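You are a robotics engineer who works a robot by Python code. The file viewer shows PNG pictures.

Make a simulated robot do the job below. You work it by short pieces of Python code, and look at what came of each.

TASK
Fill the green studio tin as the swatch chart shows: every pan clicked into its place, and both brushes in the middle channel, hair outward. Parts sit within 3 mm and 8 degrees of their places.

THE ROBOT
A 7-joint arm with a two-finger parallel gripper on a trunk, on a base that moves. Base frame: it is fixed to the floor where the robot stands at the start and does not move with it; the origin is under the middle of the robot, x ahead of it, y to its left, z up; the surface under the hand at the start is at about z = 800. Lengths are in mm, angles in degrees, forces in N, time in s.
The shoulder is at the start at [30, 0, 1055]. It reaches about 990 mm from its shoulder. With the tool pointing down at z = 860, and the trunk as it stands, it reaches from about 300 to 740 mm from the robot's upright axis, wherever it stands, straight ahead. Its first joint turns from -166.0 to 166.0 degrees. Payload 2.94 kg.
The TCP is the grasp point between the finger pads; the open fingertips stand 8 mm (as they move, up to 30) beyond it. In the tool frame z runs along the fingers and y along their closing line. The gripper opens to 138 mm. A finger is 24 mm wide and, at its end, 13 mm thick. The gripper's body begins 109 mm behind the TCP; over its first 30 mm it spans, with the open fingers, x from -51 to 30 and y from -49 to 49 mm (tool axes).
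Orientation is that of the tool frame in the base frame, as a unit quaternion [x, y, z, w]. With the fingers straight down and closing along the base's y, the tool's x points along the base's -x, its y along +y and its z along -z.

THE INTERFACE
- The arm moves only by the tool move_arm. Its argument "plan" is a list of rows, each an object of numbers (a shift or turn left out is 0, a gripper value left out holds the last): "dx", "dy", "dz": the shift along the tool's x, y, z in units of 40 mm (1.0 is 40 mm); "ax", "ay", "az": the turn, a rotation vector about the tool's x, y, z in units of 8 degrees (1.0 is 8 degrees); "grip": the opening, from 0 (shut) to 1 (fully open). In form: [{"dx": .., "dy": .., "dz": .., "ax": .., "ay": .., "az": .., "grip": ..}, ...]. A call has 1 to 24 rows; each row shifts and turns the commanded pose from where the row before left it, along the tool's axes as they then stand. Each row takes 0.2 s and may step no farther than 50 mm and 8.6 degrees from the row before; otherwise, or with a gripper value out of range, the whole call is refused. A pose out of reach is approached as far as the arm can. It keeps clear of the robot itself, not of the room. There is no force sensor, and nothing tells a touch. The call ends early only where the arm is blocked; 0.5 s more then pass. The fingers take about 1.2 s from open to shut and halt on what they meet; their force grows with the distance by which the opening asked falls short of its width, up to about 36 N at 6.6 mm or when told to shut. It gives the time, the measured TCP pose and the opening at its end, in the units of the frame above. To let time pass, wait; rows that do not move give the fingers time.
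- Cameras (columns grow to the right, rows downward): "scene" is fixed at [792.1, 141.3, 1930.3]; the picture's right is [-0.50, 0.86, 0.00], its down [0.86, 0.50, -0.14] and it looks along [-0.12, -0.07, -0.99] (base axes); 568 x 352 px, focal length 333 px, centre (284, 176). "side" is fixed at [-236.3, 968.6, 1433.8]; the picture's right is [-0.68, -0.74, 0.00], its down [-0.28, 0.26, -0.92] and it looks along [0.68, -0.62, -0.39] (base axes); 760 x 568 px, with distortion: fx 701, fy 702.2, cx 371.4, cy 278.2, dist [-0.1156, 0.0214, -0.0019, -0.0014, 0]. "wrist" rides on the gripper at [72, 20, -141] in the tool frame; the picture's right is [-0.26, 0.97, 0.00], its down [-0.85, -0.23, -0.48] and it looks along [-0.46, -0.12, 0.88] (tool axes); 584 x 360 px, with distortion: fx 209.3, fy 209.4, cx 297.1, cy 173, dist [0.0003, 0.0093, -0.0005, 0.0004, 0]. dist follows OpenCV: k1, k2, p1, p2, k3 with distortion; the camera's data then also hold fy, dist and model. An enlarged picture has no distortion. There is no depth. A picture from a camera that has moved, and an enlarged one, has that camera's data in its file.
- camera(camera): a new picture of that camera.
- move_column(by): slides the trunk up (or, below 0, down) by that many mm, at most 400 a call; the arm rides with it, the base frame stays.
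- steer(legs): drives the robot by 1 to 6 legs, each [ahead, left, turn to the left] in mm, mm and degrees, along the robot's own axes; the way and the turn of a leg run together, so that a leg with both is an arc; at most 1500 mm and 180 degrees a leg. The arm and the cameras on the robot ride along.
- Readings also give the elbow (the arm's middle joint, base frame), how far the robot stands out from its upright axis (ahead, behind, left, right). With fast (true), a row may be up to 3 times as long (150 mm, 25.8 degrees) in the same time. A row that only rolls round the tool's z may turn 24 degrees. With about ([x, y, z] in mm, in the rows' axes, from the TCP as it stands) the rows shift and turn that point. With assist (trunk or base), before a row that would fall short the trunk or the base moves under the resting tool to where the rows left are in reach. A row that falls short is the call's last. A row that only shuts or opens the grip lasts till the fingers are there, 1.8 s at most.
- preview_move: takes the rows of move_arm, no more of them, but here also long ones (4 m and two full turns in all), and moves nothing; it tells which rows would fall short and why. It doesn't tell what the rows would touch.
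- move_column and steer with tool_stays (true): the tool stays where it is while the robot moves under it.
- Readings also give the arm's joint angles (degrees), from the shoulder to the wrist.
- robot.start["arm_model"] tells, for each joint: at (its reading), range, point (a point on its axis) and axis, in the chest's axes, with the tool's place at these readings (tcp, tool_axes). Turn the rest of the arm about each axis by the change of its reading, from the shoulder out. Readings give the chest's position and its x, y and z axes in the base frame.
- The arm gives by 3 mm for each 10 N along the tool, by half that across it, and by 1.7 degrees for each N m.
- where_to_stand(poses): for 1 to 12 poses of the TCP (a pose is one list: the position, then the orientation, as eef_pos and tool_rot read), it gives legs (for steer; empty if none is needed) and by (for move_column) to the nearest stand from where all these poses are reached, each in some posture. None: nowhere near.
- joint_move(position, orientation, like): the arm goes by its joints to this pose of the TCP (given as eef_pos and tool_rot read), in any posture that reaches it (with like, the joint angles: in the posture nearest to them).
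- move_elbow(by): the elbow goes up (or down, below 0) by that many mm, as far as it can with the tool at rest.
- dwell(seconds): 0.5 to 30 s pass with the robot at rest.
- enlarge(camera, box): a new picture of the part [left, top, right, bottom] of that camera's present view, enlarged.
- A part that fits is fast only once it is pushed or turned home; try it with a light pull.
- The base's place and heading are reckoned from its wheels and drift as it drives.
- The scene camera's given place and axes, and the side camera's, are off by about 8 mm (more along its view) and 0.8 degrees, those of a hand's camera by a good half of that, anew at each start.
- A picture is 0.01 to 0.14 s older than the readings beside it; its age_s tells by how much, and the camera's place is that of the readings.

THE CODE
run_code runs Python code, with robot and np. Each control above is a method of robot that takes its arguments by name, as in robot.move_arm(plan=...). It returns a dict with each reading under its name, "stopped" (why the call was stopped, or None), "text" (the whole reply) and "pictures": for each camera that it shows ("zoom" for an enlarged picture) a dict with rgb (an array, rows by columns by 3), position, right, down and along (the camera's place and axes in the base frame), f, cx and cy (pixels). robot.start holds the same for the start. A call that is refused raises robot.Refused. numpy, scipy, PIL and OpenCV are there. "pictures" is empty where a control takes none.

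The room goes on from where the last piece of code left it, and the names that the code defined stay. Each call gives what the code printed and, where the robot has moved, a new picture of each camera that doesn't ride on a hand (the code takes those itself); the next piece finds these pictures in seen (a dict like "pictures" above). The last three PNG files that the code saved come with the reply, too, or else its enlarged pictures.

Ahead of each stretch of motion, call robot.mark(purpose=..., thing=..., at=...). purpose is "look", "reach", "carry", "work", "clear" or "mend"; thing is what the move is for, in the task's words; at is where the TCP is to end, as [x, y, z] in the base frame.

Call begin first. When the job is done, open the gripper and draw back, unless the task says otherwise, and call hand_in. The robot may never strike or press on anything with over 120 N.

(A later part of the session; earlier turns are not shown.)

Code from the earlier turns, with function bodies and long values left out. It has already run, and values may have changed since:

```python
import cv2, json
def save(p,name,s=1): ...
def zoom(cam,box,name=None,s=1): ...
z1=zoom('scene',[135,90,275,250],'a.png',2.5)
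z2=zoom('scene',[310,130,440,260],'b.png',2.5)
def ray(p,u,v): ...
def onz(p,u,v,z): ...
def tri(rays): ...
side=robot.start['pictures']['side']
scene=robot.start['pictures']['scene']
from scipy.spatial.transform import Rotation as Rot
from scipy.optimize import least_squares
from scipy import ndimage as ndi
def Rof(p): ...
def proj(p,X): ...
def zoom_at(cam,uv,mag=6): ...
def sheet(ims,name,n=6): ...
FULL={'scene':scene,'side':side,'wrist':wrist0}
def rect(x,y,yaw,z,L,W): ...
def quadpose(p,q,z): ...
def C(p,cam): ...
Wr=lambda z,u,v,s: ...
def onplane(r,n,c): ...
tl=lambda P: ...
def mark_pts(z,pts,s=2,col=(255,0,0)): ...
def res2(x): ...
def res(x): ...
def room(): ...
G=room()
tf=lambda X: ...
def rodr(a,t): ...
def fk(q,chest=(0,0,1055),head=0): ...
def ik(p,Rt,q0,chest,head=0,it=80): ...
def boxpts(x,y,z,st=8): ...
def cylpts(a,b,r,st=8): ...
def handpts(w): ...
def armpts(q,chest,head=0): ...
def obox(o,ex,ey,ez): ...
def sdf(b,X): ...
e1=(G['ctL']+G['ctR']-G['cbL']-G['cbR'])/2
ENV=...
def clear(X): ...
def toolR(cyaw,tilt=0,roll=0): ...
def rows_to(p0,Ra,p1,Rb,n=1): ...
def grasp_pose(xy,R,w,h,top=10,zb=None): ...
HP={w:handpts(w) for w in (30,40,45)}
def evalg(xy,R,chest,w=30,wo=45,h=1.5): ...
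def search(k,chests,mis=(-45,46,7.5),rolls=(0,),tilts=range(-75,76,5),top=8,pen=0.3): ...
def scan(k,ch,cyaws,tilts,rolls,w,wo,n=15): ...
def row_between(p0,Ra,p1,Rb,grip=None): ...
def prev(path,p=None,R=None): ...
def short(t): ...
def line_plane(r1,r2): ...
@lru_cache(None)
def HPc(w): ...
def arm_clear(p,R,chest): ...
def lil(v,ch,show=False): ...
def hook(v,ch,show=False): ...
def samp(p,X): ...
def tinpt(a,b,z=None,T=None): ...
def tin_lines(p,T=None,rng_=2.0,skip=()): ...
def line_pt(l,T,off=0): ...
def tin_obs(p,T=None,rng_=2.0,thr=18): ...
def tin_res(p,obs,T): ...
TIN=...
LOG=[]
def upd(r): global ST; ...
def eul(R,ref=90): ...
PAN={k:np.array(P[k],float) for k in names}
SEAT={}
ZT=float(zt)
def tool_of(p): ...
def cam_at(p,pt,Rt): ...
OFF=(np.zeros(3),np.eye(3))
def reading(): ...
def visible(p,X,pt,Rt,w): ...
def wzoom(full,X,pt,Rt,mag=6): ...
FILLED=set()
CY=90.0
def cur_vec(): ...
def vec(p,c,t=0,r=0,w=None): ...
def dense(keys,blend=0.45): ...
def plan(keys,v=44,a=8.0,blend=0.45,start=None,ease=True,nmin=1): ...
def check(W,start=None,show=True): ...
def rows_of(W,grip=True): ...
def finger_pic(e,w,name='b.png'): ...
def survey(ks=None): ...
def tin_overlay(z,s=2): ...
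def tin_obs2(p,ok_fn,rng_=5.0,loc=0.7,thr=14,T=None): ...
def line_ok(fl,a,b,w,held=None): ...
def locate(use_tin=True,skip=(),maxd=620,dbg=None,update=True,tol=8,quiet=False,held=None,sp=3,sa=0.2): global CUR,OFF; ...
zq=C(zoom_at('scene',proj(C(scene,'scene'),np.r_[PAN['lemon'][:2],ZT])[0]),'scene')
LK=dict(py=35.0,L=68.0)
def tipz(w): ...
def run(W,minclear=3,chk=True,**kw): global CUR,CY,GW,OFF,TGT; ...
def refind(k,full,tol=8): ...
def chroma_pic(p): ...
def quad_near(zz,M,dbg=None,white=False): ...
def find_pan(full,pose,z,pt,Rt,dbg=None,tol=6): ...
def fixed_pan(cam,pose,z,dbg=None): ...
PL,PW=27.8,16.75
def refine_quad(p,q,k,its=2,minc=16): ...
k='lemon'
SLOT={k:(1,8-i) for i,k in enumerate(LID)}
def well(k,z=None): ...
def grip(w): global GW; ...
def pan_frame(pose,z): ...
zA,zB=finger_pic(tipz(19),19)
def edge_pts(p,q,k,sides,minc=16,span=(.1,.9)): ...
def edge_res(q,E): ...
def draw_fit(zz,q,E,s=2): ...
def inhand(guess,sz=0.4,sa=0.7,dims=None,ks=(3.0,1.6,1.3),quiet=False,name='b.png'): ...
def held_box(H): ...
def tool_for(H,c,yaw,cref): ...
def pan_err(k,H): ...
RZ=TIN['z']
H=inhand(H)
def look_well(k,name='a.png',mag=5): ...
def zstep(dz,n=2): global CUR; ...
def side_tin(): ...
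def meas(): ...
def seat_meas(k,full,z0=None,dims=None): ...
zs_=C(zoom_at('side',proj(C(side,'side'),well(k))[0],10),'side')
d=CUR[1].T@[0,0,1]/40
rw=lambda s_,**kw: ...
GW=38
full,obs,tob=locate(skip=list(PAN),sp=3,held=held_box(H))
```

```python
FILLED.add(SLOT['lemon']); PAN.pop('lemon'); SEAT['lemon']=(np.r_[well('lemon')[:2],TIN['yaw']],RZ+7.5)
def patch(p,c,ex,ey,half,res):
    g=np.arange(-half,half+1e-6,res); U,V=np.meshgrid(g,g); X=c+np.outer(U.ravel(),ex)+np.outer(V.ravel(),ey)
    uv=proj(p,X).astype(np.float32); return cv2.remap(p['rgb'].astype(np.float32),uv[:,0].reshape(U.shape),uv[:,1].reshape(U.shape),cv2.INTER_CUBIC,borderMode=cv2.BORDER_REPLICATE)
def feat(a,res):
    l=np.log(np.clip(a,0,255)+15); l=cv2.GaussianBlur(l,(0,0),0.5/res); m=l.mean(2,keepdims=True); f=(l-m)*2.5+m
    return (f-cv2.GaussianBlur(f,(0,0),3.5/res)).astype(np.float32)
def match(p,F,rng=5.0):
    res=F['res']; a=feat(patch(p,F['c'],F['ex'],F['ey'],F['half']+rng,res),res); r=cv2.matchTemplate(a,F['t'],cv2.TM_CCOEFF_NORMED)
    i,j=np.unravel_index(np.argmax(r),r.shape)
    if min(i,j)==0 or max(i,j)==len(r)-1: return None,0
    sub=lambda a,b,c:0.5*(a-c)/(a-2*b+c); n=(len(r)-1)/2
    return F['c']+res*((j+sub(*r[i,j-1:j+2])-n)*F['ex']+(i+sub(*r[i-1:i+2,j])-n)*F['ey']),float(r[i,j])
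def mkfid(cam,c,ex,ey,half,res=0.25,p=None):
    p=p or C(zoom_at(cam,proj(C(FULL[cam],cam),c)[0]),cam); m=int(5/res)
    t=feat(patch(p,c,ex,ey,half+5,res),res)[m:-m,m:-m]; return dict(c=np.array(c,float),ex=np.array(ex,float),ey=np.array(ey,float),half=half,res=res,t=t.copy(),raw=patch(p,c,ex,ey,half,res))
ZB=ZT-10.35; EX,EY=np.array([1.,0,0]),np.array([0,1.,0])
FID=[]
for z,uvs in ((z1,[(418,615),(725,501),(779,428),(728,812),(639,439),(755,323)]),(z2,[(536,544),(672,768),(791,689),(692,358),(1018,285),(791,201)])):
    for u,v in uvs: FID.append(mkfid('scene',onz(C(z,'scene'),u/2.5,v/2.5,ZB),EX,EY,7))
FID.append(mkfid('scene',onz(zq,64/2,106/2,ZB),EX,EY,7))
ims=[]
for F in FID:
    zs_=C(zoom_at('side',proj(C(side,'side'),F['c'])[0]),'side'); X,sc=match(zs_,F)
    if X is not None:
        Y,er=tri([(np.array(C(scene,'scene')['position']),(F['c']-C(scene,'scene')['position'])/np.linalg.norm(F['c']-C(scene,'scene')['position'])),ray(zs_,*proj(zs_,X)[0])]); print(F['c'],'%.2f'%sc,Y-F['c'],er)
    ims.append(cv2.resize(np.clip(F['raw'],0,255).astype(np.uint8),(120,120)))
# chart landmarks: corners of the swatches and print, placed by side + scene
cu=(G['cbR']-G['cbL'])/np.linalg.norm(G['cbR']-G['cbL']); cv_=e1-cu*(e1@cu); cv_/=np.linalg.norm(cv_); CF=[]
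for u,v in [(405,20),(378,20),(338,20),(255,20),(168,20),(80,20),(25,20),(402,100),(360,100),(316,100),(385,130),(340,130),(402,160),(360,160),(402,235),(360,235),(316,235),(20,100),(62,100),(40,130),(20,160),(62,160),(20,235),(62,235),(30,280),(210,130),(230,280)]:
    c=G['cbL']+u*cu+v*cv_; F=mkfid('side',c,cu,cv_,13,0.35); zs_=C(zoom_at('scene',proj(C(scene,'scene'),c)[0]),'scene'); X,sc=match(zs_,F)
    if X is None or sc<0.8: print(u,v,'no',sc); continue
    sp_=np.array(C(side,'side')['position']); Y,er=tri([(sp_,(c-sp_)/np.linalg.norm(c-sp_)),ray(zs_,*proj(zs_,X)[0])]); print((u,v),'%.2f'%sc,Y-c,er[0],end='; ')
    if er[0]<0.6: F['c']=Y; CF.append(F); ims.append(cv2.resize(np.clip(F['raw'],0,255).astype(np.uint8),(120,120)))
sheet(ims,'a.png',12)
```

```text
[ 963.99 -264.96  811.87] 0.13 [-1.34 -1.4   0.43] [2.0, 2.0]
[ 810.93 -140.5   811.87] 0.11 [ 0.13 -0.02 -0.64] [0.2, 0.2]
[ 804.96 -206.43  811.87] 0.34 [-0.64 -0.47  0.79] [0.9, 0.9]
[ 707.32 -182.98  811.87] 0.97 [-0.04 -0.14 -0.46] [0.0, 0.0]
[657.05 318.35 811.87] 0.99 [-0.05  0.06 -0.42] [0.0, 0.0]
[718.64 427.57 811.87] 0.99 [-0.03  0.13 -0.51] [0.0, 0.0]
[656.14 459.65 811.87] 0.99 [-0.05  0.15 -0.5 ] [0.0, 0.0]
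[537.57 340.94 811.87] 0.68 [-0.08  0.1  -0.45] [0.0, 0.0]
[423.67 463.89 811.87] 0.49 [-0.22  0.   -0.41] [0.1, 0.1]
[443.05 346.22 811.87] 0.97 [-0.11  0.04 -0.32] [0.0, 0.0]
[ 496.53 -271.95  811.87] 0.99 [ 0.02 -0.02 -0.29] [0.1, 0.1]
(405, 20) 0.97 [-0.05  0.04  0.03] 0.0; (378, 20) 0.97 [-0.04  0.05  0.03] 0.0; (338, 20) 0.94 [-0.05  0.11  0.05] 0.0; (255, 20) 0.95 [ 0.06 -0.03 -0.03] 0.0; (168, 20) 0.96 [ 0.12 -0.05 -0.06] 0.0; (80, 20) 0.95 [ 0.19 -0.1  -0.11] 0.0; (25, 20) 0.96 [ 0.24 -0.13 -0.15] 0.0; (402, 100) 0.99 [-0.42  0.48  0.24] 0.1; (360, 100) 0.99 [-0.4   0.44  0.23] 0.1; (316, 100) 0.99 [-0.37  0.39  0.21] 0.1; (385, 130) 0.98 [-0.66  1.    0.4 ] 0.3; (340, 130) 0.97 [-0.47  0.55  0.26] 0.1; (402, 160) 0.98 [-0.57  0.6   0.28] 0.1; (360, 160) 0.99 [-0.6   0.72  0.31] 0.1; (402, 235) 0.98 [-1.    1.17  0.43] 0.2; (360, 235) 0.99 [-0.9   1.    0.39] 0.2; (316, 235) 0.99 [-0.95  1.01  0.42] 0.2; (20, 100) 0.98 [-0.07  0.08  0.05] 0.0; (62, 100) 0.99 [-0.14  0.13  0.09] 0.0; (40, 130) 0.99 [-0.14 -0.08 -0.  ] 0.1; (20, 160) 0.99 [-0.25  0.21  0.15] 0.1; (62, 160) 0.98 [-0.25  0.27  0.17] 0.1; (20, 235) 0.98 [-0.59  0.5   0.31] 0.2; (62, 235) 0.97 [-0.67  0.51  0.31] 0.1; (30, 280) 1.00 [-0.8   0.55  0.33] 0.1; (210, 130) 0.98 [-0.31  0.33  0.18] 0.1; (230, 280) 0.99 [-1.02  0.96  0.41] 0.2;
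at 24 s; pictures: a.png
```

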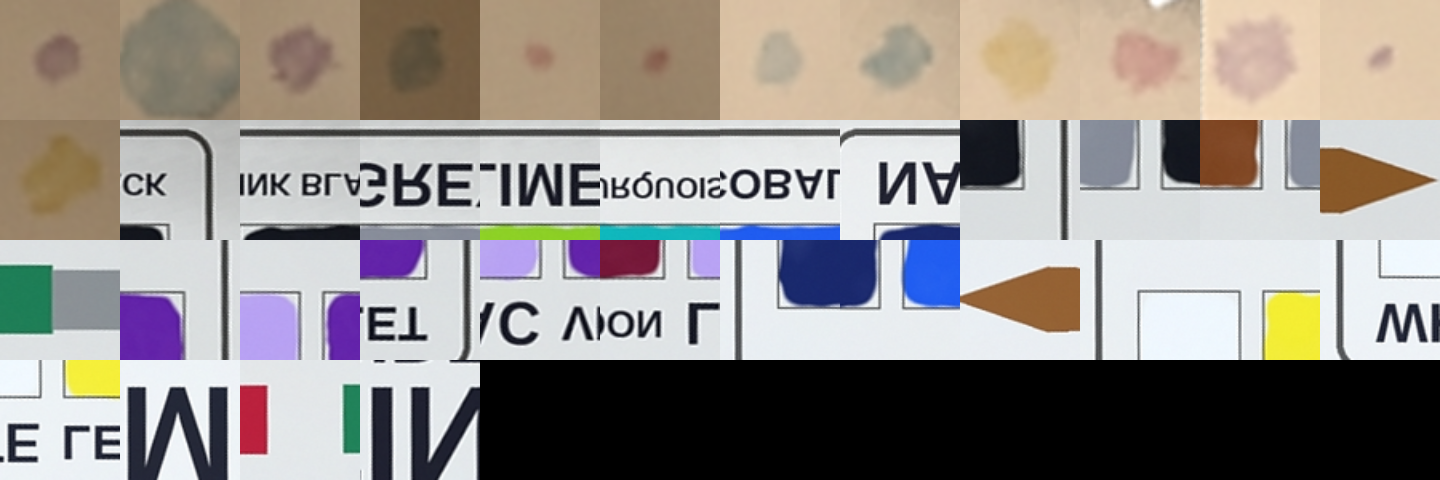

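```python
ZB=811.45; PH=ZT-ZB
for F in FID: F['c']=F['c']+np.array([-0.05,0.05,-0.42])
pt_,Rt_=np.array([537.34,147.25,854.31]),toolR(91.31,.22,-.09)
for uv in ((605,158),(750,85)): print('w0',Rt_.T@(onplane(ray(zs_0:=C(zoom_at('side',proj(C(side,'side'),well('lemon')+[.21,.19,0])[0],10),'side'),(uv[0]+.5)/1.5-.5,(uv[1]+.5)/1.5-.5),Rt_[:,0],Rt_[:,0]@pt_+13.5)-pt_))
pt_,Rt_=tool_of(zA)
for uv in ((240,479),(824,342),(891,631)): print('w19',Rt_.T@(onplane(ray(zA,(uv[0]+.5)/2-.5,(uv[1]+.5)/2-.5),Rt_[:,0],Rt_[:,0]@pt_+13.5)-pt_))
def locate(use_tin=True,skip=(),maxd=450,dbg=None,tol=8,quiet=False,held=None,sp=1.5,sa=0.2,pans=True,fids=True):
    global OFF,CUR
    full,pr,Rr=reading(); pt,Rt=OFF[0]+OFF[1]@pr,OFF[1]@Rr; full=cam_at(full,pt,Rt); w=ST['opening']; obs=[]; fo=[]
    def free(Xs): return held is None or min(sdf(held,full['position']+np.outer(np.linspace(.7,1,60),x-full['position'])).min() for x in Xs)>0.5
    for k,(pose,z) in (list({k:(v,ZT) for k,v in PAN.items()}.items()) if pans else [])+(list(SEAT.items()) if use_tin else []):
        if k in skip or k=='white' or np.linalg.norm(np.r_[pose[:2],z]-full['position'])>maxd: continue
        if not visible(full,rect(*pose,z,29,18),pt,Rt,w) or not free(rect(*pose,z,28,17)): continue
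        f=find_pan(full,pose,z,pt,Rt,dbg,tol)
        if f: obs.append((k,rect(*pose,z,PL,PW))+f)
    for i,F in enumerate(FID+CF if fids else []):
        v=full['position']-F['c']; dist=np.linalg.norm(v); n=np.cross(F['ex'],F['ey']); n*=np.sign(n[2])
        if dist>maxd or v@n/dist<0.35: continue
        Xs=np.array([F['c']+n*3.5+a*F['half']*F['ex']+b*F['half']*F['ey'] for a in (1,-1) for b in (1,-1)])
        if not visible(full,Xs,pt,Rt,w) or not free(Xs): continue
        zz=wzoom(full,F['c'],pt,Rt,min(6,max(2,dist/40))); X,sc=match(zz,F,6)
        if X is not None and sc>0.8: fo.append((i,F['c'],zz,proj(zz,X)[0]))
    def pose_of(x): return pt+x[:3],Rot.from_rotvec(np.radians(x[3:])).as_matrix()@Rt
    tob=[]
    def f(x):
        a,b=pose_of(x); r=[x[:3]/sp,x[3:]/sa]
        for k,M,zz,q in obs:
            e=proj(cam_at(zz,a,b),M)-q; m=e.mean(0); sc=zz['f']/np.linalg.norm(M[0]-zz['position']); r+=[m/((0.25 if k in SEAT else 0.15)*sc+.15),(e-m).ravel()/(0.25*sc+.5)]
        for i,c,zz,uv in fo: r.append((proj(cam_at(zz,a,b),c)[0]-uv)/(0.25*zz['f']/np.linalg.norm(c-zz['position'])+.2))
        for zz,o in tob: r.append(tin_res(cam_at(zz,a,b),o,TIN)/0.2)
        return np.concatenate(r)
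    x=least_squares(f,np.zeros(6),loss='soft_l1').x
    if use_tin:
        a,b=pose_of(x); fl=cam_at(full,a,b); A,B=np.meshgrid([-45,-10,10,45],np.linspace(-102,102,12)); X=tinpt(A,B).reshape(-1,3); c=(X-fl['position'])@Rof(fl)
        X=X[c[:,2]>30]
        if len(X)>10 and np.linalg.norm(X-fl['position'],axis=1).min()<330:
            uv=np.clip(proj(fl,X),0,[584,330]); l,t=uv.min(0); r_,b_=uv.max(0)
            if r_-l>30 and b_-t>20:
                zz=zoom('wrist',[l,t,r_,b_])
                for rg,lc in ((4.5,1.0),(1.2,0.6)):
                    a,b=pose_of(x); keep=tin_obs2(cam_at(zz,a,b),line_ok(cam_at(full,a,b),a,b,w,held),rg,lc)
                    tob=[(zz,keep)] if len(keep)>=5 else []
                    x=least_squares(f,x,loss='soft_l1').x
    sl=least_squares(f,x,loss='cauchy',f_scale=2); x=sl.x; a,b=pose_of(x)
    sd_=np.sqrt(np.diag(np.linalg.inv(sl.jac.T@sl.jac)))
    Ro=b@Rr.T; OFF=(a-Ro@pr,Ro); CUR=(a,b)
    if not quiet: print('  located',a,eul(b,CY),'shift',x[:3],'sd',sd_[:3],[o[0] for o in obs],'fid',len(fo),'tin',[len(o) for _,o in tob],'rms %.2f'%np.sqrt(np.mean(sl.fun[6:]**2)) if len(sl.fun)>6 else '')
    return cam_at(full,a,b)
def upd(r):
    global ST
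    ST=r; LOG.append({k:v for k,v in r.items() if k not in ('pictures',)})
    print('t=%.1f'%r['clock'],r['eef_pos'],'w',r['opening'],'q',np.round(r['joint angles']).astype(int),'STOP:'+str(r['stopped']) if r['stopped'] else '')
    return r
CHEST=np.array([140.,0,1055])
def cand(k,ax,ms,ts,w,wo,ro=0,h=4.5):
    HP[wo]=handpts(wo)
    for m in ms:
        for t in ts:
            r=evalg(PAN[k][:2],toolR(PAN[k][2]+ax+m,t,ro),CHEST,w=w,wo=wo,h=h)
            if r: print(k,'cyaw %.0f m %d t %d clear %.0f dist %.0f'%(PAN[k][2]+ax+m,m,t,r[0],r[2]),r[4])
cand('cobalt',90,(0,-10),(-10,-12,-14,-17),19,34); cand('scarlet',90,(-10,-15,-20),(-16,-18,-20,-22),19,38); cand('dgreen',90,(0,10),(-10,-12,-14),19,34)
```

```text
w0 [ 13.5   12.75 -10.14]
w0 [ 13.5  -13.27 -10.58]
w19 [ 13.5  -22.92  -8.1 ]
w19 [13.5  23.08 -8.26]
w19 [ 13.5   24.11 -48.39]
cobalt cyaw 143 m 0 t -12 clear 16 dist 701 [898.29 -37.99 846.51]
cobalt cyaw 143 m 0 t -14 clear 19 dist 697 [898.36 -37.9  846.7 ]
cobalt cyaw 143 m 0 t -17 clear 24 dist 690 [898.29 -37.99 846.9 ]
cobalt cyaw 133 m -10 t -10 clear 8 dist 699 [898.09 -37.58 846.29]
cobalt cyaw 133 m -10 t -12 clear 10 dist 693 [897.97 -37.69 846.51]
cobalt cyaw 133 m -10 t -14 clear 13 dist 687 [898.05 -37.62 846.7 ]
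cobalt cyaw 133 m -10 t -17 clear 17 dist 678 [897.97 -37.7  846.9 ]
scarlet cyaw 104 m -10 t -20 clear 29 dist 703 [ 914.26 -231.91  847.02]
scarlet cyaw 104 m -10 t -22 clear 28 dist 696 [ 913.83 -232.02  847.05]
scarlet cyaw 99 m -15 t -20 clear 36 dist 699 [ 914.2  -231.65  847.02]
scarlet cyaw 99 m -15 t -22 clear 35 dist 691 [ 913.77 -231.72  847.05]
scarlet cyaw 94 m -20 t -18 clear 44 dist 704 [ 914.55 -231.36  846.95]
scarlet cyaw 94 m -20 t -20 clear 44 dist 695 [ 914.17 -231.39  847.02]
scarlet cyaw 94 m -20 t -22 clear 43 dist 686 [ 913.73 -231.42  847.05]
dgreen cyaw 58 m 0 t -12 clear 55 dist 704 [ 906.31 -163.72  846.51]
dgreen cyaw 58 m 0 t -14 clear 53 dist 695 [ 906.41 -163.78  846.7 ]
dgreen cyaw 68 m 10 t -12 clear 74 dist 701 [ 906.12 -164.11  846.51]
dgreen cyaw 68 m 10 t -14 clear 73 dist 692 [ 906.22 -164.15  846.7 ]
at 24 s; pictures: 515_zoom.png, 516_zoom.png
```

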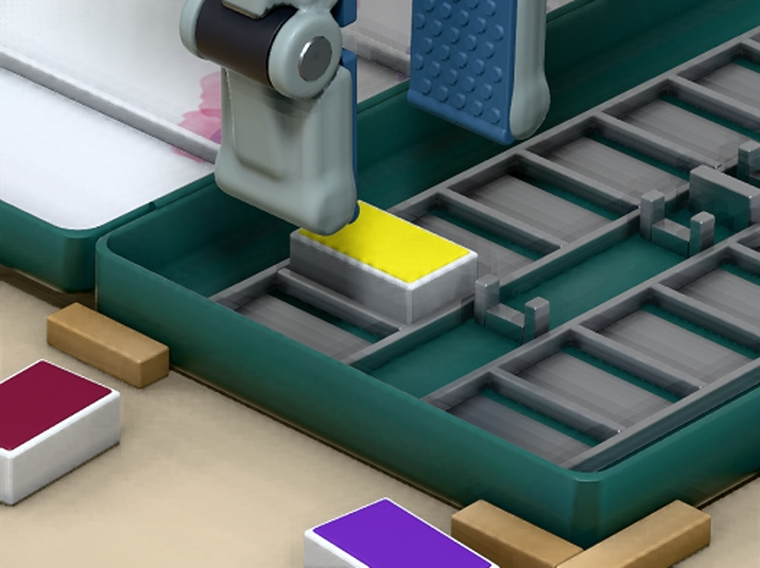

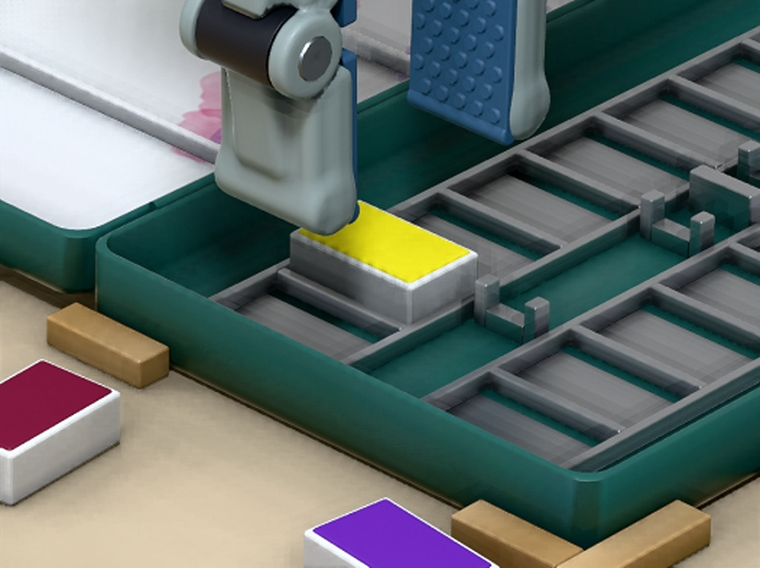

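```python
def tipz(w):
    y=np.array(w)/2+15.4; return 30.2-LK['L']+np.sqrt(LK['L']**2-(y-LK['py'])**2)
HPc.cache_clear()
def gvec(k,c,t,w,h,ro=0,off=0,dz=0,pose=None):
    R=toolR(c,t,ro); xy=(PAN[k] if pose is None else pose)[:2]; tx=R[:2,0]/np.linalg.norm(R[:2,0])
    p=grasp_pose(xy+off*tx,R,w,h,top=10.3); return vec(p+[0,0,dz],c,t,ro)
def withw(v,w): v=v.copy(); v[6]=w; return v
def upv(v,dz=0,z=None):
    v=v.copy(); v[2]=v[2]+dz if z is None else z; return v
NAME=dict(dgreen='dark green',pblue='pale blue',turq='turquoise',black='ink black')
nm=lambda k:NAME.get(k,k)+' pan'
def pic(name='a.png'):
    full=cam_at(reading()[0],*CUR); z=wzoom(full,CUR[0]+CUR[1]@[0,0,27],*CUR,3.5); save(z,name,1.5)
k='cobalt'; g=gvec(k,143,-14,19,4.8)
robot.mark(purpose='reach',thing=nm(k),at=list(g[:3]))
W_=plan([vec([560,120,905],95,0,w=34),vec([700,-90,900],125,-8),vec([860,-75,885],143,-14),upv(g,14)])
run(W_,minclear=12); full=locate(use_tin=False); PAN[k]=refind(k,full); save(full,'a.png',2)
```

```text
check rows 13 {'chart': 17.4, 'cbase': 21.8} low 829.6 ik 0.0 d 410..696 q [ 11.  67.  10.  36.   3.  71. -61.]
t=26.7 [900.6, -39.6, 860.0] w 33.7 q [ 11  68  11  33   3  72 -61] 
  reading-target [-0.22 -2.41 -5.22 -0.17  0.16 -0.42]
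  located [901.75 -41.06 859.03] [142.99 -14.12   0.07] shift [ 3.49 -3.02 -2.69] sd [0.26 0.16 0.33] ['cobalt', 'dgreen', 'navy'] fid 0 tin [] rms 0.83
cobalt seen [899.67 -35.95  52.5   27.84  16.8 ] diff [-0.13  0.05 -0.3 ]
at 27 s; pictures: scene, side, a.png
```

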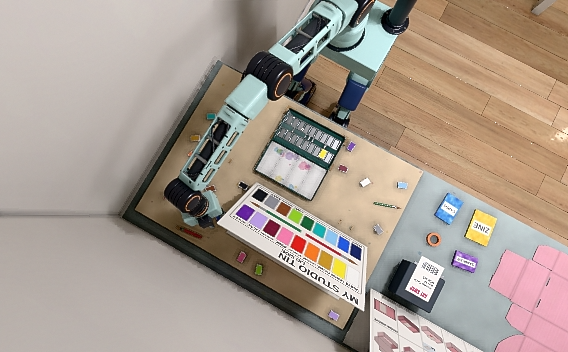

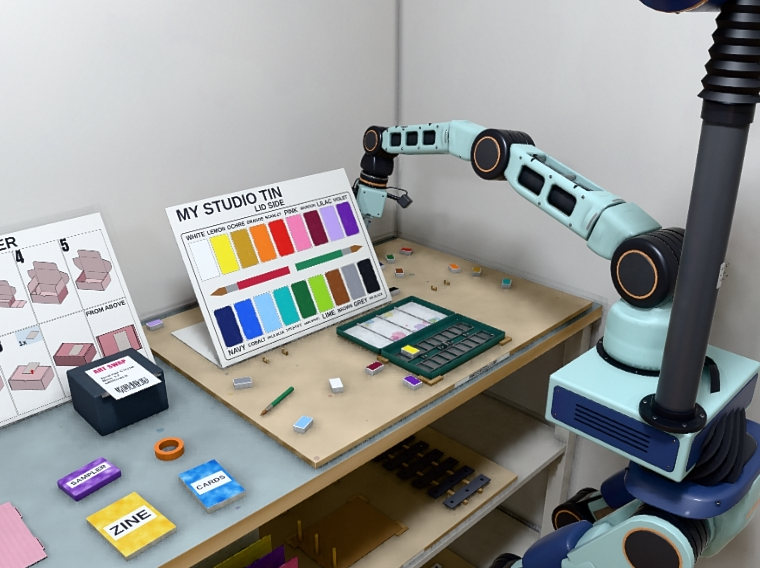

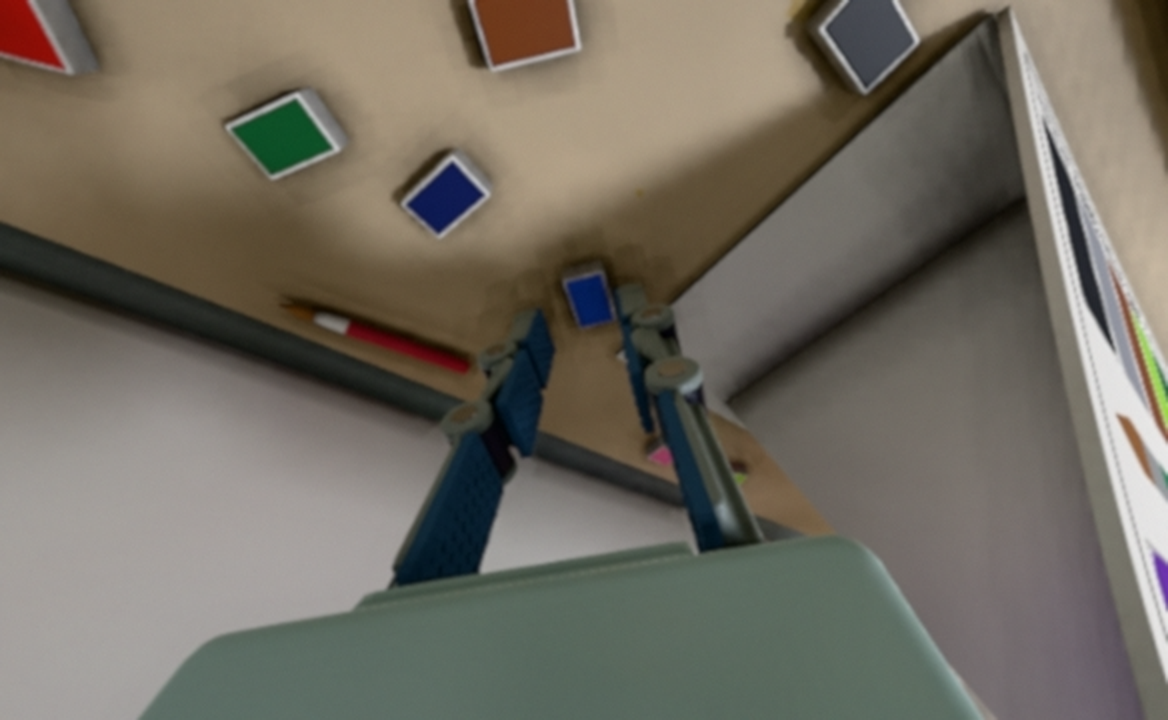

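```python
print('support',onz(full,365,200,815),onz(full,512,100,815)); yy=onz(full,365,200,815)[1]
print(onplane(ray(full,415,267),[0,1,0],yy))
zsup=cam_at(zoom('wrist',[300,130,540,300]),*CUR); save(zsup,'c.png',2)
def down_grip(k,g,nrows=3,dims=None):
    global H
    c0=cur_vec(); g=g.copy(); g[6]=GW
    if np.abs(g[3:6]-c0[3:6]).max()<0.6: g[3:6]=c0[3:6]
    mid=g.copy(); mid[2]=g[2]+0.45*(c0[2]-g[2]); m2=upv(g,0.12*(c0[2]-g[2]))
    run(np.array([mid,m2,g]),chk=False); grip(0)
    return g
def hold_meas(k,w,**kw):
    """the pan still stands on the board between the shut fingers: find its place in the hand"""
    global H
    full=locate(skip=[k],**kw); yaw=CY+(90 if w<25 else 0); yaw=PAN[k][2]+(yaw-PAN[k][2]+90)%180-90
    c,Rp=pan_frame(np.r_[PAN[k][:2],yaw],ZT); ct=CUR[1].T@(c-CUR[0]); ct-=CUR[1].T@((ct[1])*CUR[1][:,1]); 
    H=inhand((ct,CUR[1].T@Rp),sz=0.4); c=CUR[0]+CUR[1]@H[0]
    low=min((CUR[0]+CUR[1]@[sx*12,sy*w/2,tipz(w)])[2] for sx in (1,-1) for sy in (1,-1)); print('  pan top z %.2f, lowest tip %.1f above the pan bottom'%(c[2],low-(c[2]-PH)))
    PAN.pop(k); return H
g=gvec(k,PAN[k][2]+90,-14,19,4.8)
down_grip(k,g); H=hold_meas(k,19,use_tin=False)
```

```text
support [911.56  86.88 815.  ] [749.06  87.37 815.  ]
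[890.07  86.88 908.01]
t=27.7 [895.3, -35.3, 850.4] w 33.7 q [ 11  67  11  38   3  69 -61] 
  reading-target [-0.39  0.13  3.    0.15 -0.22  0.08]
t=28.5 [895.4, -35.2, 850.4] w 19.2 q [ 11  67  11  38   3  69 -61] 
  located [897.75 -37.38 849.38] [143.14 -14.08   0.16] shift [-0.47  0.6   1.75] sd [0.43 0.16 0.64] ['dgreen', 'navy'] fid 0 tin [] rms 0.55
in hand [ 4.74  0.22 26.81] change [ 0.36  0.22 -0.1  -0.03 -0.05  0.41] inliers [21, 21, 18]
  pan top z 822.22, lowest tip 6.4 above the pan bottom
at 29 s; pictures: scene, side, c.png, b.png
```

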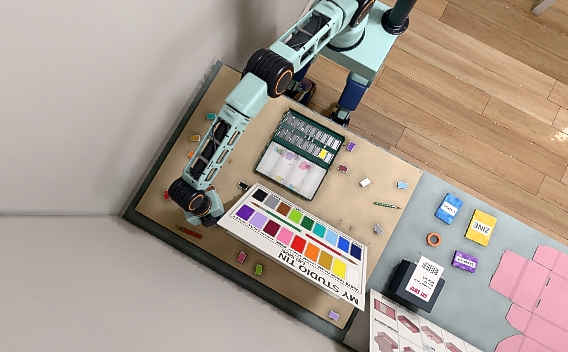

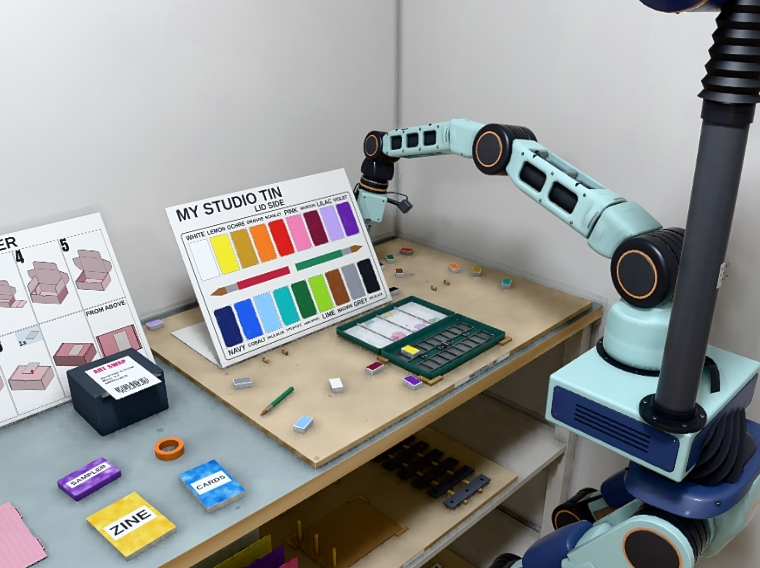

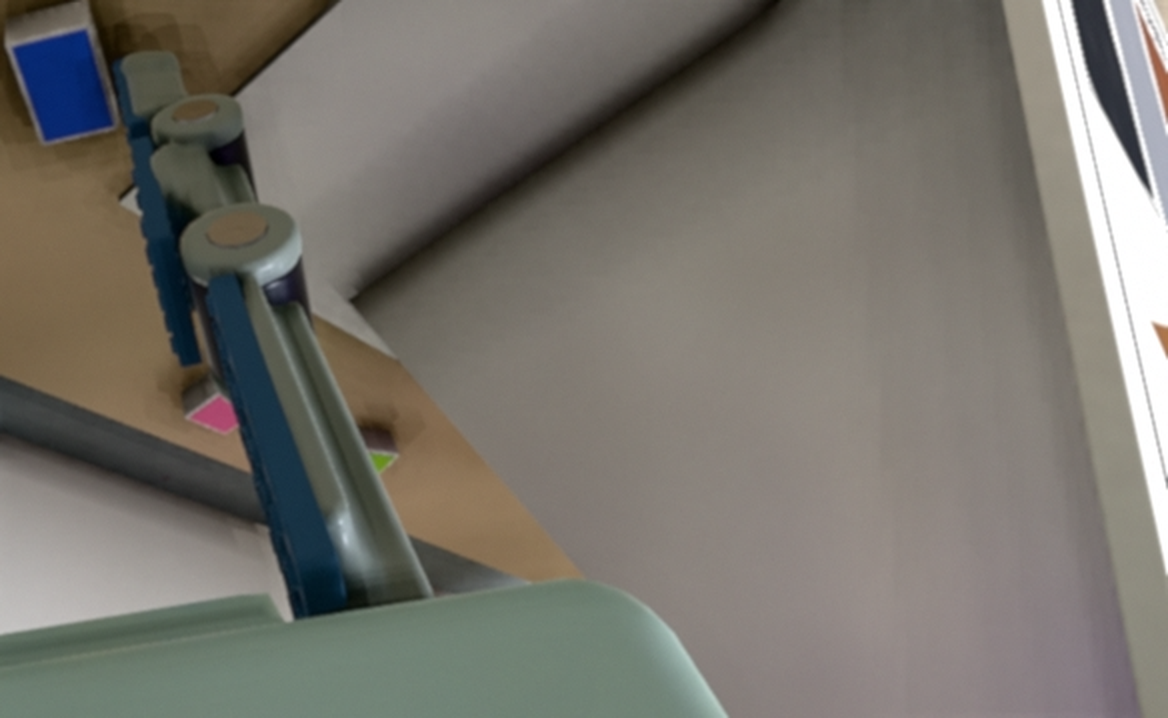

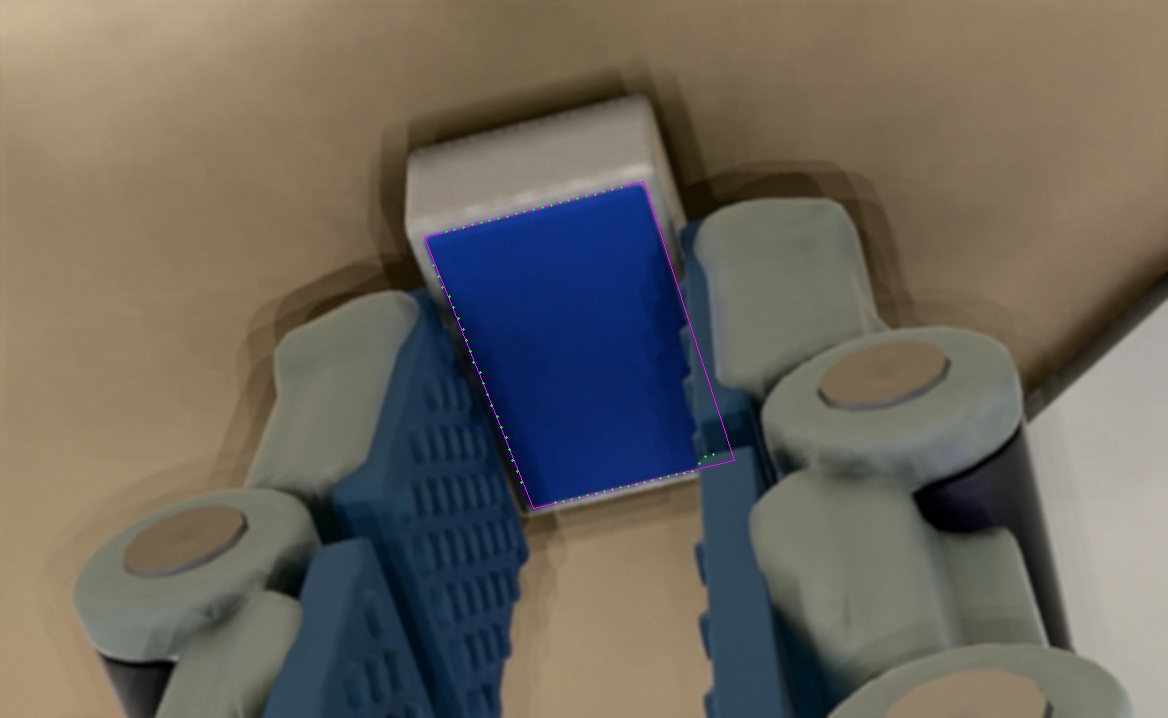

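```python
er=np.array([890.07-911.56,0,908-815.]); er/=np.linalg.norm(er); en=np.array([-er[2],0,er[0]])
ENV['wedge']=obox([912,86,814],er*215,[0,257,0],en*45); ENV['wedge2']=obox([790,86,814],[100,0,0],[0,257,0],[0,0,95])
def held_box(H):
    c=CUR[0]+CUR[1]@H[0]; Rp=CUR[1]@H[1]; return (c-5.4*Rp[:,2],Rp.T,np.array([15,9.5,5.4]))
def pan_err(k,H,quiet=False):
    c=CUR[0]+CUR[1]@H[0]; Rp=CUR[1]@H[1]; yaw=(np.degrees(np.arctan2(Rp[1,0],Rp[0,0]))-TIN['yaw']+90)%180-90
    bot=c-PH*Rp[:,2]-well(k); e=np.r_[bot,yaw,np.degrees(Rp[:2,2])]
    if not quiet: print('  >>',k,'bottom rel. well',e)
    return e
def wmeas(k,sz=0.3,name='b.png',quiet=False,upH=True,sp=1.5):
    global H
    H2=inhand(H,sz=sz,quiet=quiet,name=name,dims=DIMS.get(k))
    if upH: H=H2
    locate(pans=False,fids=False,held=held_box(H2),quiet=quiet,sp=sp); return pan_err(k,H2)
DIMS={}
robot.mark(purpose='carry',thing=nm(k),at=list(well(k,852)))
tg=tool_for(H,well(k,RZ+PH+4.0),TIN['yaw'],90)
run(plan([upv(cur_vec(),22),vec([840,-80,890],143,-14),vec([690,-50,905],120,-14),upv(tg,z=893),tg]),minclear=12)
e=wmeas(k); upd(robot.dwell(seconds=0.5)); e=wmeas(k)
```

```text
check rows 14 {'chart': 18.0, 'cbase': 29.1} low 830.1 ik 0.0 d 293..690 q [-22.   6.   9. 143. -23.  21.  51.]
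t=31.8 [482.3, 148.2, 862.0] w 19.2 q [-24   7   6 142 -22  20  50] 
  reading-target [ 2.87 -0.16 -3.29  0.4  -0.12  0.05]
in hand [ 4.8   0.39 26.8 ] change [ 0.07  0.18 -0.   -0.2   0.09 -0.53] inliers [20, 17, 18]
  located [482.19 147.4  860.08] [ 90.99 -14.     0.04] shift [-1.99  0.34 -0.76] sd [0.45 0.3  0.68] [] fid 0 tin [15] rms 0.77
  >> cobalt bottom rel. well [-2.1   0.54  3.23 -0.41  0.11  0.11]
t=32.3 [482.4, 148.1, 862.1] w 19.2 q [-24   7   6 142 -22  20  50] 
in hand [ 4.8   0.37 26.81] change [-0.   -0.02  0.01 -0.09  0.03  0.06] inliers [19, 17, 18]
  located [481.86 147.33 860.64] [ 91.14 -14.02  -0.06] shift [-0.51  0.04  0.48] sd [0.47 0.29 0.64] [] fid 0 tin [13] rms 0.41
  >> cobalt bottom rel. well [-2.42  0.5   3.79 -0.19  0.13  0.1 ]
at 32 s; pictures: scene, side, b.png
```

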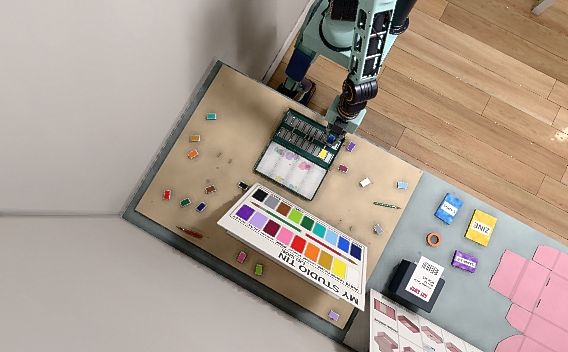

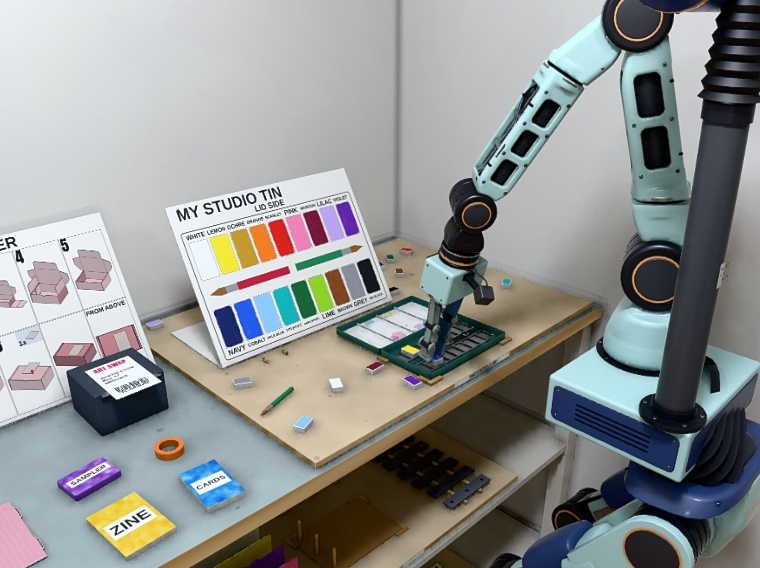

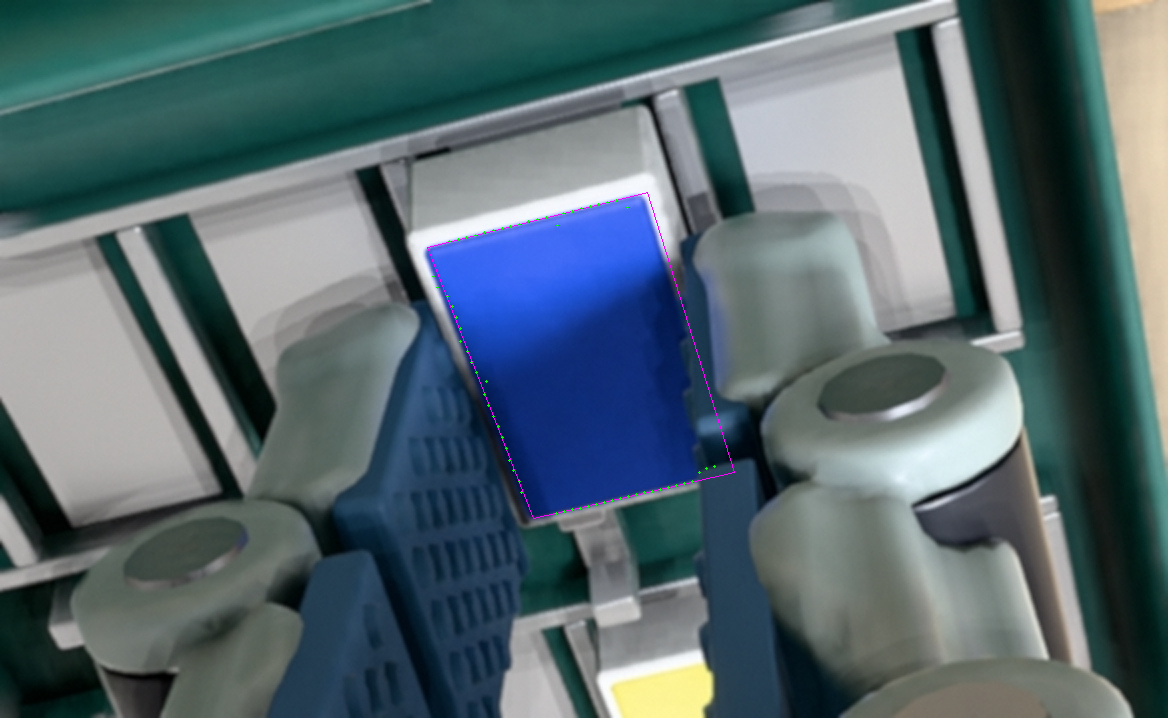

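```python
def hand_hit(T,w):
    e=tipz(w); ay=np.abs(T[...,1]); ax=np.abs(T[...,0]); z=T[...,2]
    body=(ax<33)&(ay<52)&(z<-103)&(z>-260)
    fin=(ax<np.where(z<e-27,15,13.2))&(ay>np.interp(z,[-110,e-77],[12,w/2-1]))&(ay<w/2+np.where(z<e-27,25,14))&(z<e+0.7)&(z>-110)
    return body|fin
def vis_pts(X,cam,pt,Rt,w,held=None,extra=()):
    v=cam-X; dist=np.linalg.norm(v,axis=1,keepdims=True); v/=dist
    s_=np.r_[np.arange(0.8,24,0.6),np.arange(24,260,2.0)]; Ls=X[:,None]+np.minimum(s_[None,:,None],dist[:,None]-3)*v[:,None]
    bad=hand_hit((Ls-pt)@Rt,w).any(1); N=Ls[:,:60]
    for b in ([held] if held is not None else [])+list(extra): bad|=(sdf(b,N.reshape(-1,3)).reshape(len(X),-1)<0.4).any(1)
    c,s=np.cos(np.radians(TIN['yaw'])),np.sin(np.radians(TIN['yaw'])); dx,dy=N[...,0]-TIN['x'],N[...,1]-TIN['y']; a,b,z=dx*c+dy*s,-dx*s+dy*c,N[...,2]-RZ
    bad|=((z<11.5)&((np.abs(a)>58.5)|(np.abs(b)>106.5))).any(1)
    ab=np.abs(b); bad|=((z<6)&(np.abs(a)<8.8)&((ab<2.6)|(np.abs(ab-14.1)<2.6)|(np.abs(ab-61)<2.6))).any(1)
    bad|=((z<-0.05)&(np.abs((b/TIN['pitch'])%1-0.5)*TIN['pitch']<1.2)).any(1)
    for r,j in FILLED: bad|=((z<8)&(np.abs(a-r*TIN['row'])<15.3)&(np.abs(b-(j-4)*TIN['pitch'])<9.8)).any(1)
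    return ~bad
def tin_edges():
    E=[]   # a,b,z, na,nb (toward the dark side)
    for sg in (1,-1):
        for b in np.arange(-98,98.1,4): E+=[(sg*(TIN['row']+TIN['hl']+0.95),b,0,sg,0),(sg*(TIN['row']-TIN['hl']-0.95),b,0,-sg,0)]
        for r in (1,-1):
            for a in np.arange(-13,13.1,3.25): E.append((r*TIN['row']+a,sg*(4.5*TIN['pitch']+0.95),0,0,sg))
            for j in range(9):
                if (r,j) not in FILLED:
                    for a in (-9,-3,3,9): E.append((r*TIN['row']+a,(j-4)*TIN['pitch']+sg*6.97,-2.72,0,sg))
    return np.array(E,float)
def tin_find(zz,E,rng,loc,vis):
    o=np.arange(-rng-1,rng+1.01,0.1); ax=np.abs(E[:,3:5]); sg=E[:,3]+E[:,4]; g=0
    okk=np.ones(len(E),bool)
    for t in (-1,0,1):
        X=tinpt(E[:,0,None]+ax[:,0,None]*o+t*ax[:,1,None],E[:,1,None]+ax[:,1,None]*o+t*ax[:,0,None]); X[...,2]+=E[:,2,None]
        uv=proj(zz,X.reshape(-1,3)).astype(np.float32).reshape(len(E),-1,2); Hh,Ww=zz['rgb'].shape[:2]
        okk&=((uv[...,0]>1)&(uv[...,0]<Ww-2)&(uv[...,1]>1)&(uv[...,1]<Hh-2)).all(1)
        f=zz['rgb'].astype(np.float32); ch=f[...,0]*1.0
        g=g+cv2.remap(ch,uv[...,0].copy(),uv[...,1].copy(),cv2.INTER_CUBIC)/3
    d=-ndi.gaussian_filter1d(g,2,axis=1,order=1)*sg[:,None]; out=[]
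    for fam in (0,1):
        idx=np.where((ax[:,fam]>0)&okk&vis)[0]
        if len(idx)<4: continue
        tot=ndi.gaussian_filter1d(np.clip(d[idx],-3,8).sum(0),3); tot[np.abs(o)>rng]=-1e9; c=o[np.argmax(tot)]; sel=np.where(np.abs(o-c)<=loc)[0]
        for i in idx:
            m=sel[np.argmax(d[i,sel])]
            if m in (sel[0],sel[-1]) or d[i,m]<3: continue
            off=o[m]+0.05*(d[i,m-1]-d[i,m+1])/(d[i,m-1]-2*d[i,m]+d[i,m+1])
            X=tinpt(E[i,0]+ax[i,0]*off,E[i,1]+ax[i,1]*off); X[2]+=E[i,2]; out.append(np.r_[E[i],proj(zz,X)[0]])
    return np.array(out)
def tin_res2(zz,Ob,T=None):
    T=T or TIN; d=np.c_[(Ob[:,5]-zz['cx'])/zz['f'],(Ob[:,6]-zz['cy'])/zz['f'],np.ones(len(Ob))]@Rof(zz).T; o=np.array(zz['position'])
    X=o+d*((RZ+Ob[:,2]-o[2])/d[:,2])[:,None]; c,s=np.cos(np.radians(T['yaw'])),np.sin(np.radians(T['yaw'])); dx,dy=X[:,0]-T['x'],X[:,1]-T['y']
    return (dx*c+dy*s-Ob[:,0])*Ob[:,3]+(-dx*s+dy*c-Ob[:,1])*Ob[:,4]
def locate_tin(held=None,sp=1.5,sa=0.2,quiet=False,name=None,extra=(),skip=()):
    global OFF,CUR
    full,pr,Rr=reading(); pt,Rt=OFF[0]+OFF[1]@pr,OFF[1]@Rr; full=cam_at(full,pt,Rt); w=ST['opening']
    def pose_of(x): return pt+x[:3],Rot.from_rotvec(np.radians(x[3:6])).as_matrix()@Rt
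    E=tin_edges(); X=tinpt(E[:,0],E[:,1]); X[:,2]+=E[:,2]; c=(X-full['position'])@Rof(full); uv=proj(full,X)
    ok=(c[:,2]>30)&(uv[:,0]>3)&(uv[:,0]<581)&(uv[:,1]>3)&(uv[:,1]<357); ok&=vis_pts(X,full['position'],pt,Rt,w,held,extra)
    l,t=np.clip(uv[ok].min(0)-10,0,None); r_,b_=np.minimum(uv[ok].max(0)+10,[584,360]); zz=zoom('wrist',[l,t,r_,b_]); obs=[]
    for k_,(pose,z) in SEAT.items():
        M=rect(*pose,z,PL,PW); u=proj(full,M)
        if k_ in skip or k_=='white' or u.min()<5 or u[:,0].max()>579 or u[:,1].max()>355: continue
        if vis_pts(np.vstack([rect(*pose,z+.6,30,19),(M+np.roll(M,1,0))/2+[0,0,.6]]),full['position'],pt,Rt,w,held,extra).all():
            f_=find_pan(full,pose,z,pt,Rt,None,6)
            if f_: obs.append((k_,M)+f_)
    Ob=np.zeros((0,7))
    def f(x):
        a,b=pose_of(x); r=[x[:3]/sp,x[3:6]/sa,x[6:]/0.15]
        for k_,M,z_,q in obs:
            e=proj(cam_at(z_,a,b),M)-q; m=e.mean(0); sc=z_['f']/np.linalg.norm(M[0]-z_['position']); r+=[m/(0.2*sc),(e-m).ravel()/(0.3*sc+.5)]
        if len(Ob): r.append((tin_res2(cam_at(zz,a,b),Ob)-np.where(Ob[:,2]<0,0,x[6]))/0.25)
        return np.concatenate(r)
    x=least_squares(f,np.zeros(7),loss='soft_l1').x
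    for rg,lc in ((4.5,1.0),(1.0,0.6)):
        a,b=pose_of(x); z_=cam_at(zz,a,b); Ob=tin_find(z_,E,rg,lc,vis_pts(X,z_['position'],a,b,w,held,extra)&(c[:,2]>30))
        sl=least_squares(f,x,loss='cauchy',f_scale=0.8); x=sl.x
    a,b=pose_of(x); sd_=np.sqrt(np.diag(np.linalg.pinv(sl.jac.T@sl.jac))); Ro=b@Rr.T; OFF=(a-Ro@pr,Ro); CUR=(a,b); rr=tin_res2(cam_at(zz,a,b),Ob)
    if not quiet: print('  located',a,eul(b,CY),'shift',x[:3],'sd',sd_[:3],'seated',len(obs),'edges x/y',int((Ob[:,3]!=0).sum()),int((Ob[:,4]!=0).sum()),'mad %.2f'%np.median(np.abs(rr)))
    if name:
        im=tin_overlay(cam_at(zz,a,b))
        for o,r in zip(Ob,rr): cv2.circle(im,tuple(int(round(v)) for v in (o[5:]+.5)*2-.5),2,(0,255,0) if abs(r)<.25 else (255,255,0),-1)
        save(im,name)
    return cam_at(full,a,b)
def inhand(guess,sz=0.4,sa=0.5,dims=None,ks=(3.0,1.6,1.3),quiet=False,name='b.png',flat=True):
    full=cam_at(reading()[0],*CUR); c0,Rp0=guess; loc=rect(0,0,0,0,*(dims or (PL,PW))); ia=int(np.argmax(np.abs(Rp0[1,:2])))
    def ps(x): return c0+x[:3],Rp0@Rot.from_rotvec(np.radians(x[3:])).as_matrix()
    def Mw(x): c,Rp=ps(x); return (loc@Rp.T+c)@CUR[1].T+CUR[0]
    x=np.zeros(6); zz=wzoom(full,Mw(x).mean(0),*CUR); sc=zz['f']/((Mw(x).mean(0)-zz['position'])@zz['along'])
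    sides=[i for i in range(4) if (Rp0@((loc[i]+loc[(i+1)%4])/np.linalg.norm(loc[i]+loc[(i+1)%4])))[1]<0.8]
    def pri(x):
        c,Rp=ps(x); n=Rp[:,ia]
        return np.r_[(Rp0.T@x[:3])/[5,5,sz],x[3:]/[sa,sa,15],([(c[1]-0.1)/0.12,np.degrees(n[0])/0.12,np.degrees(n[2])/0.4] if flat else [])]
    x=least_squares(pri,x).x
    for kk in ks:
        E=edge_pts(zz,proj(zz,Mw(x)),kk*sc,sides)
        def f(x):
            r=edge_res(proj(zz,Mw(x)),E)/(0.15*sc); r=np.sign(r)*np.sqrt(np.log1p(r*r))/2; return np.r_[r,pri(x)]
        x=least_squares(f,x).x
    r=edge_res(proj(zz,Mw(x)),E)/sc; ok=np.abs(r)<0.3
    if not quiet: print('  in hand',ps(x)[0],'change',x,'inliers',[int(sum(o for (i,_),o in zip(E,ok) if i==s)) for s in sides])
    if name: save(draw_fit(zz,proj(zz,Mw(x)),E),name)
    return ps(x)
def wmeas(k,sz=0.3,name='b.png',quiet=False,upH=True,sp=1.5,tname=None):
    global H
    H2=inhand(H,sz=sz,quiet=quiet,name=name,dims=DIMS.get(k))
    if upH: H=H2
    locate_tin(held=held_box(H2),quiet=quiet,sp=sp,name=tname); return pan_err(k,H2)
e=wmeas(k,tname='a.png'); e=wmeas(k)
```

```text
in hand [ 4.76  0.17 26.91] change [-0.04 -0.2   0.1   0.11 -0.05  0.17] inliers [20, 16, 19]
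  located [481.11 147.11 861.51] [ 91.25 -14.13  -0.42] shift [-0.75 -0.22  0.88] sd [0.16 0.1  0.23] seated 0 edges x/y 115 97 mad 0.16
  >> cobalt bottom rel. well [-3.02  0.34  4.58  0.19 -0.01 -0.36]
  in hand [ 4.72  0.17 27.02] change [-0.04  0.    0.11  0.04 -0.05  0.01] inliers [21, 19, 19]
  located [481.08 147.1  861.55] [ 91.26 -14.14  -0.44] shift [-0.03 -0.01  0.03] sd [0.15 0.09 0.21] seated 0 edges x/y 115 97 mad 0.16
  >> cobalt bottom rel. well [-2.97  0.36  4.51  0.21 -0.07 -0.42]
at 32 s; pictures: a.png, b.png
```

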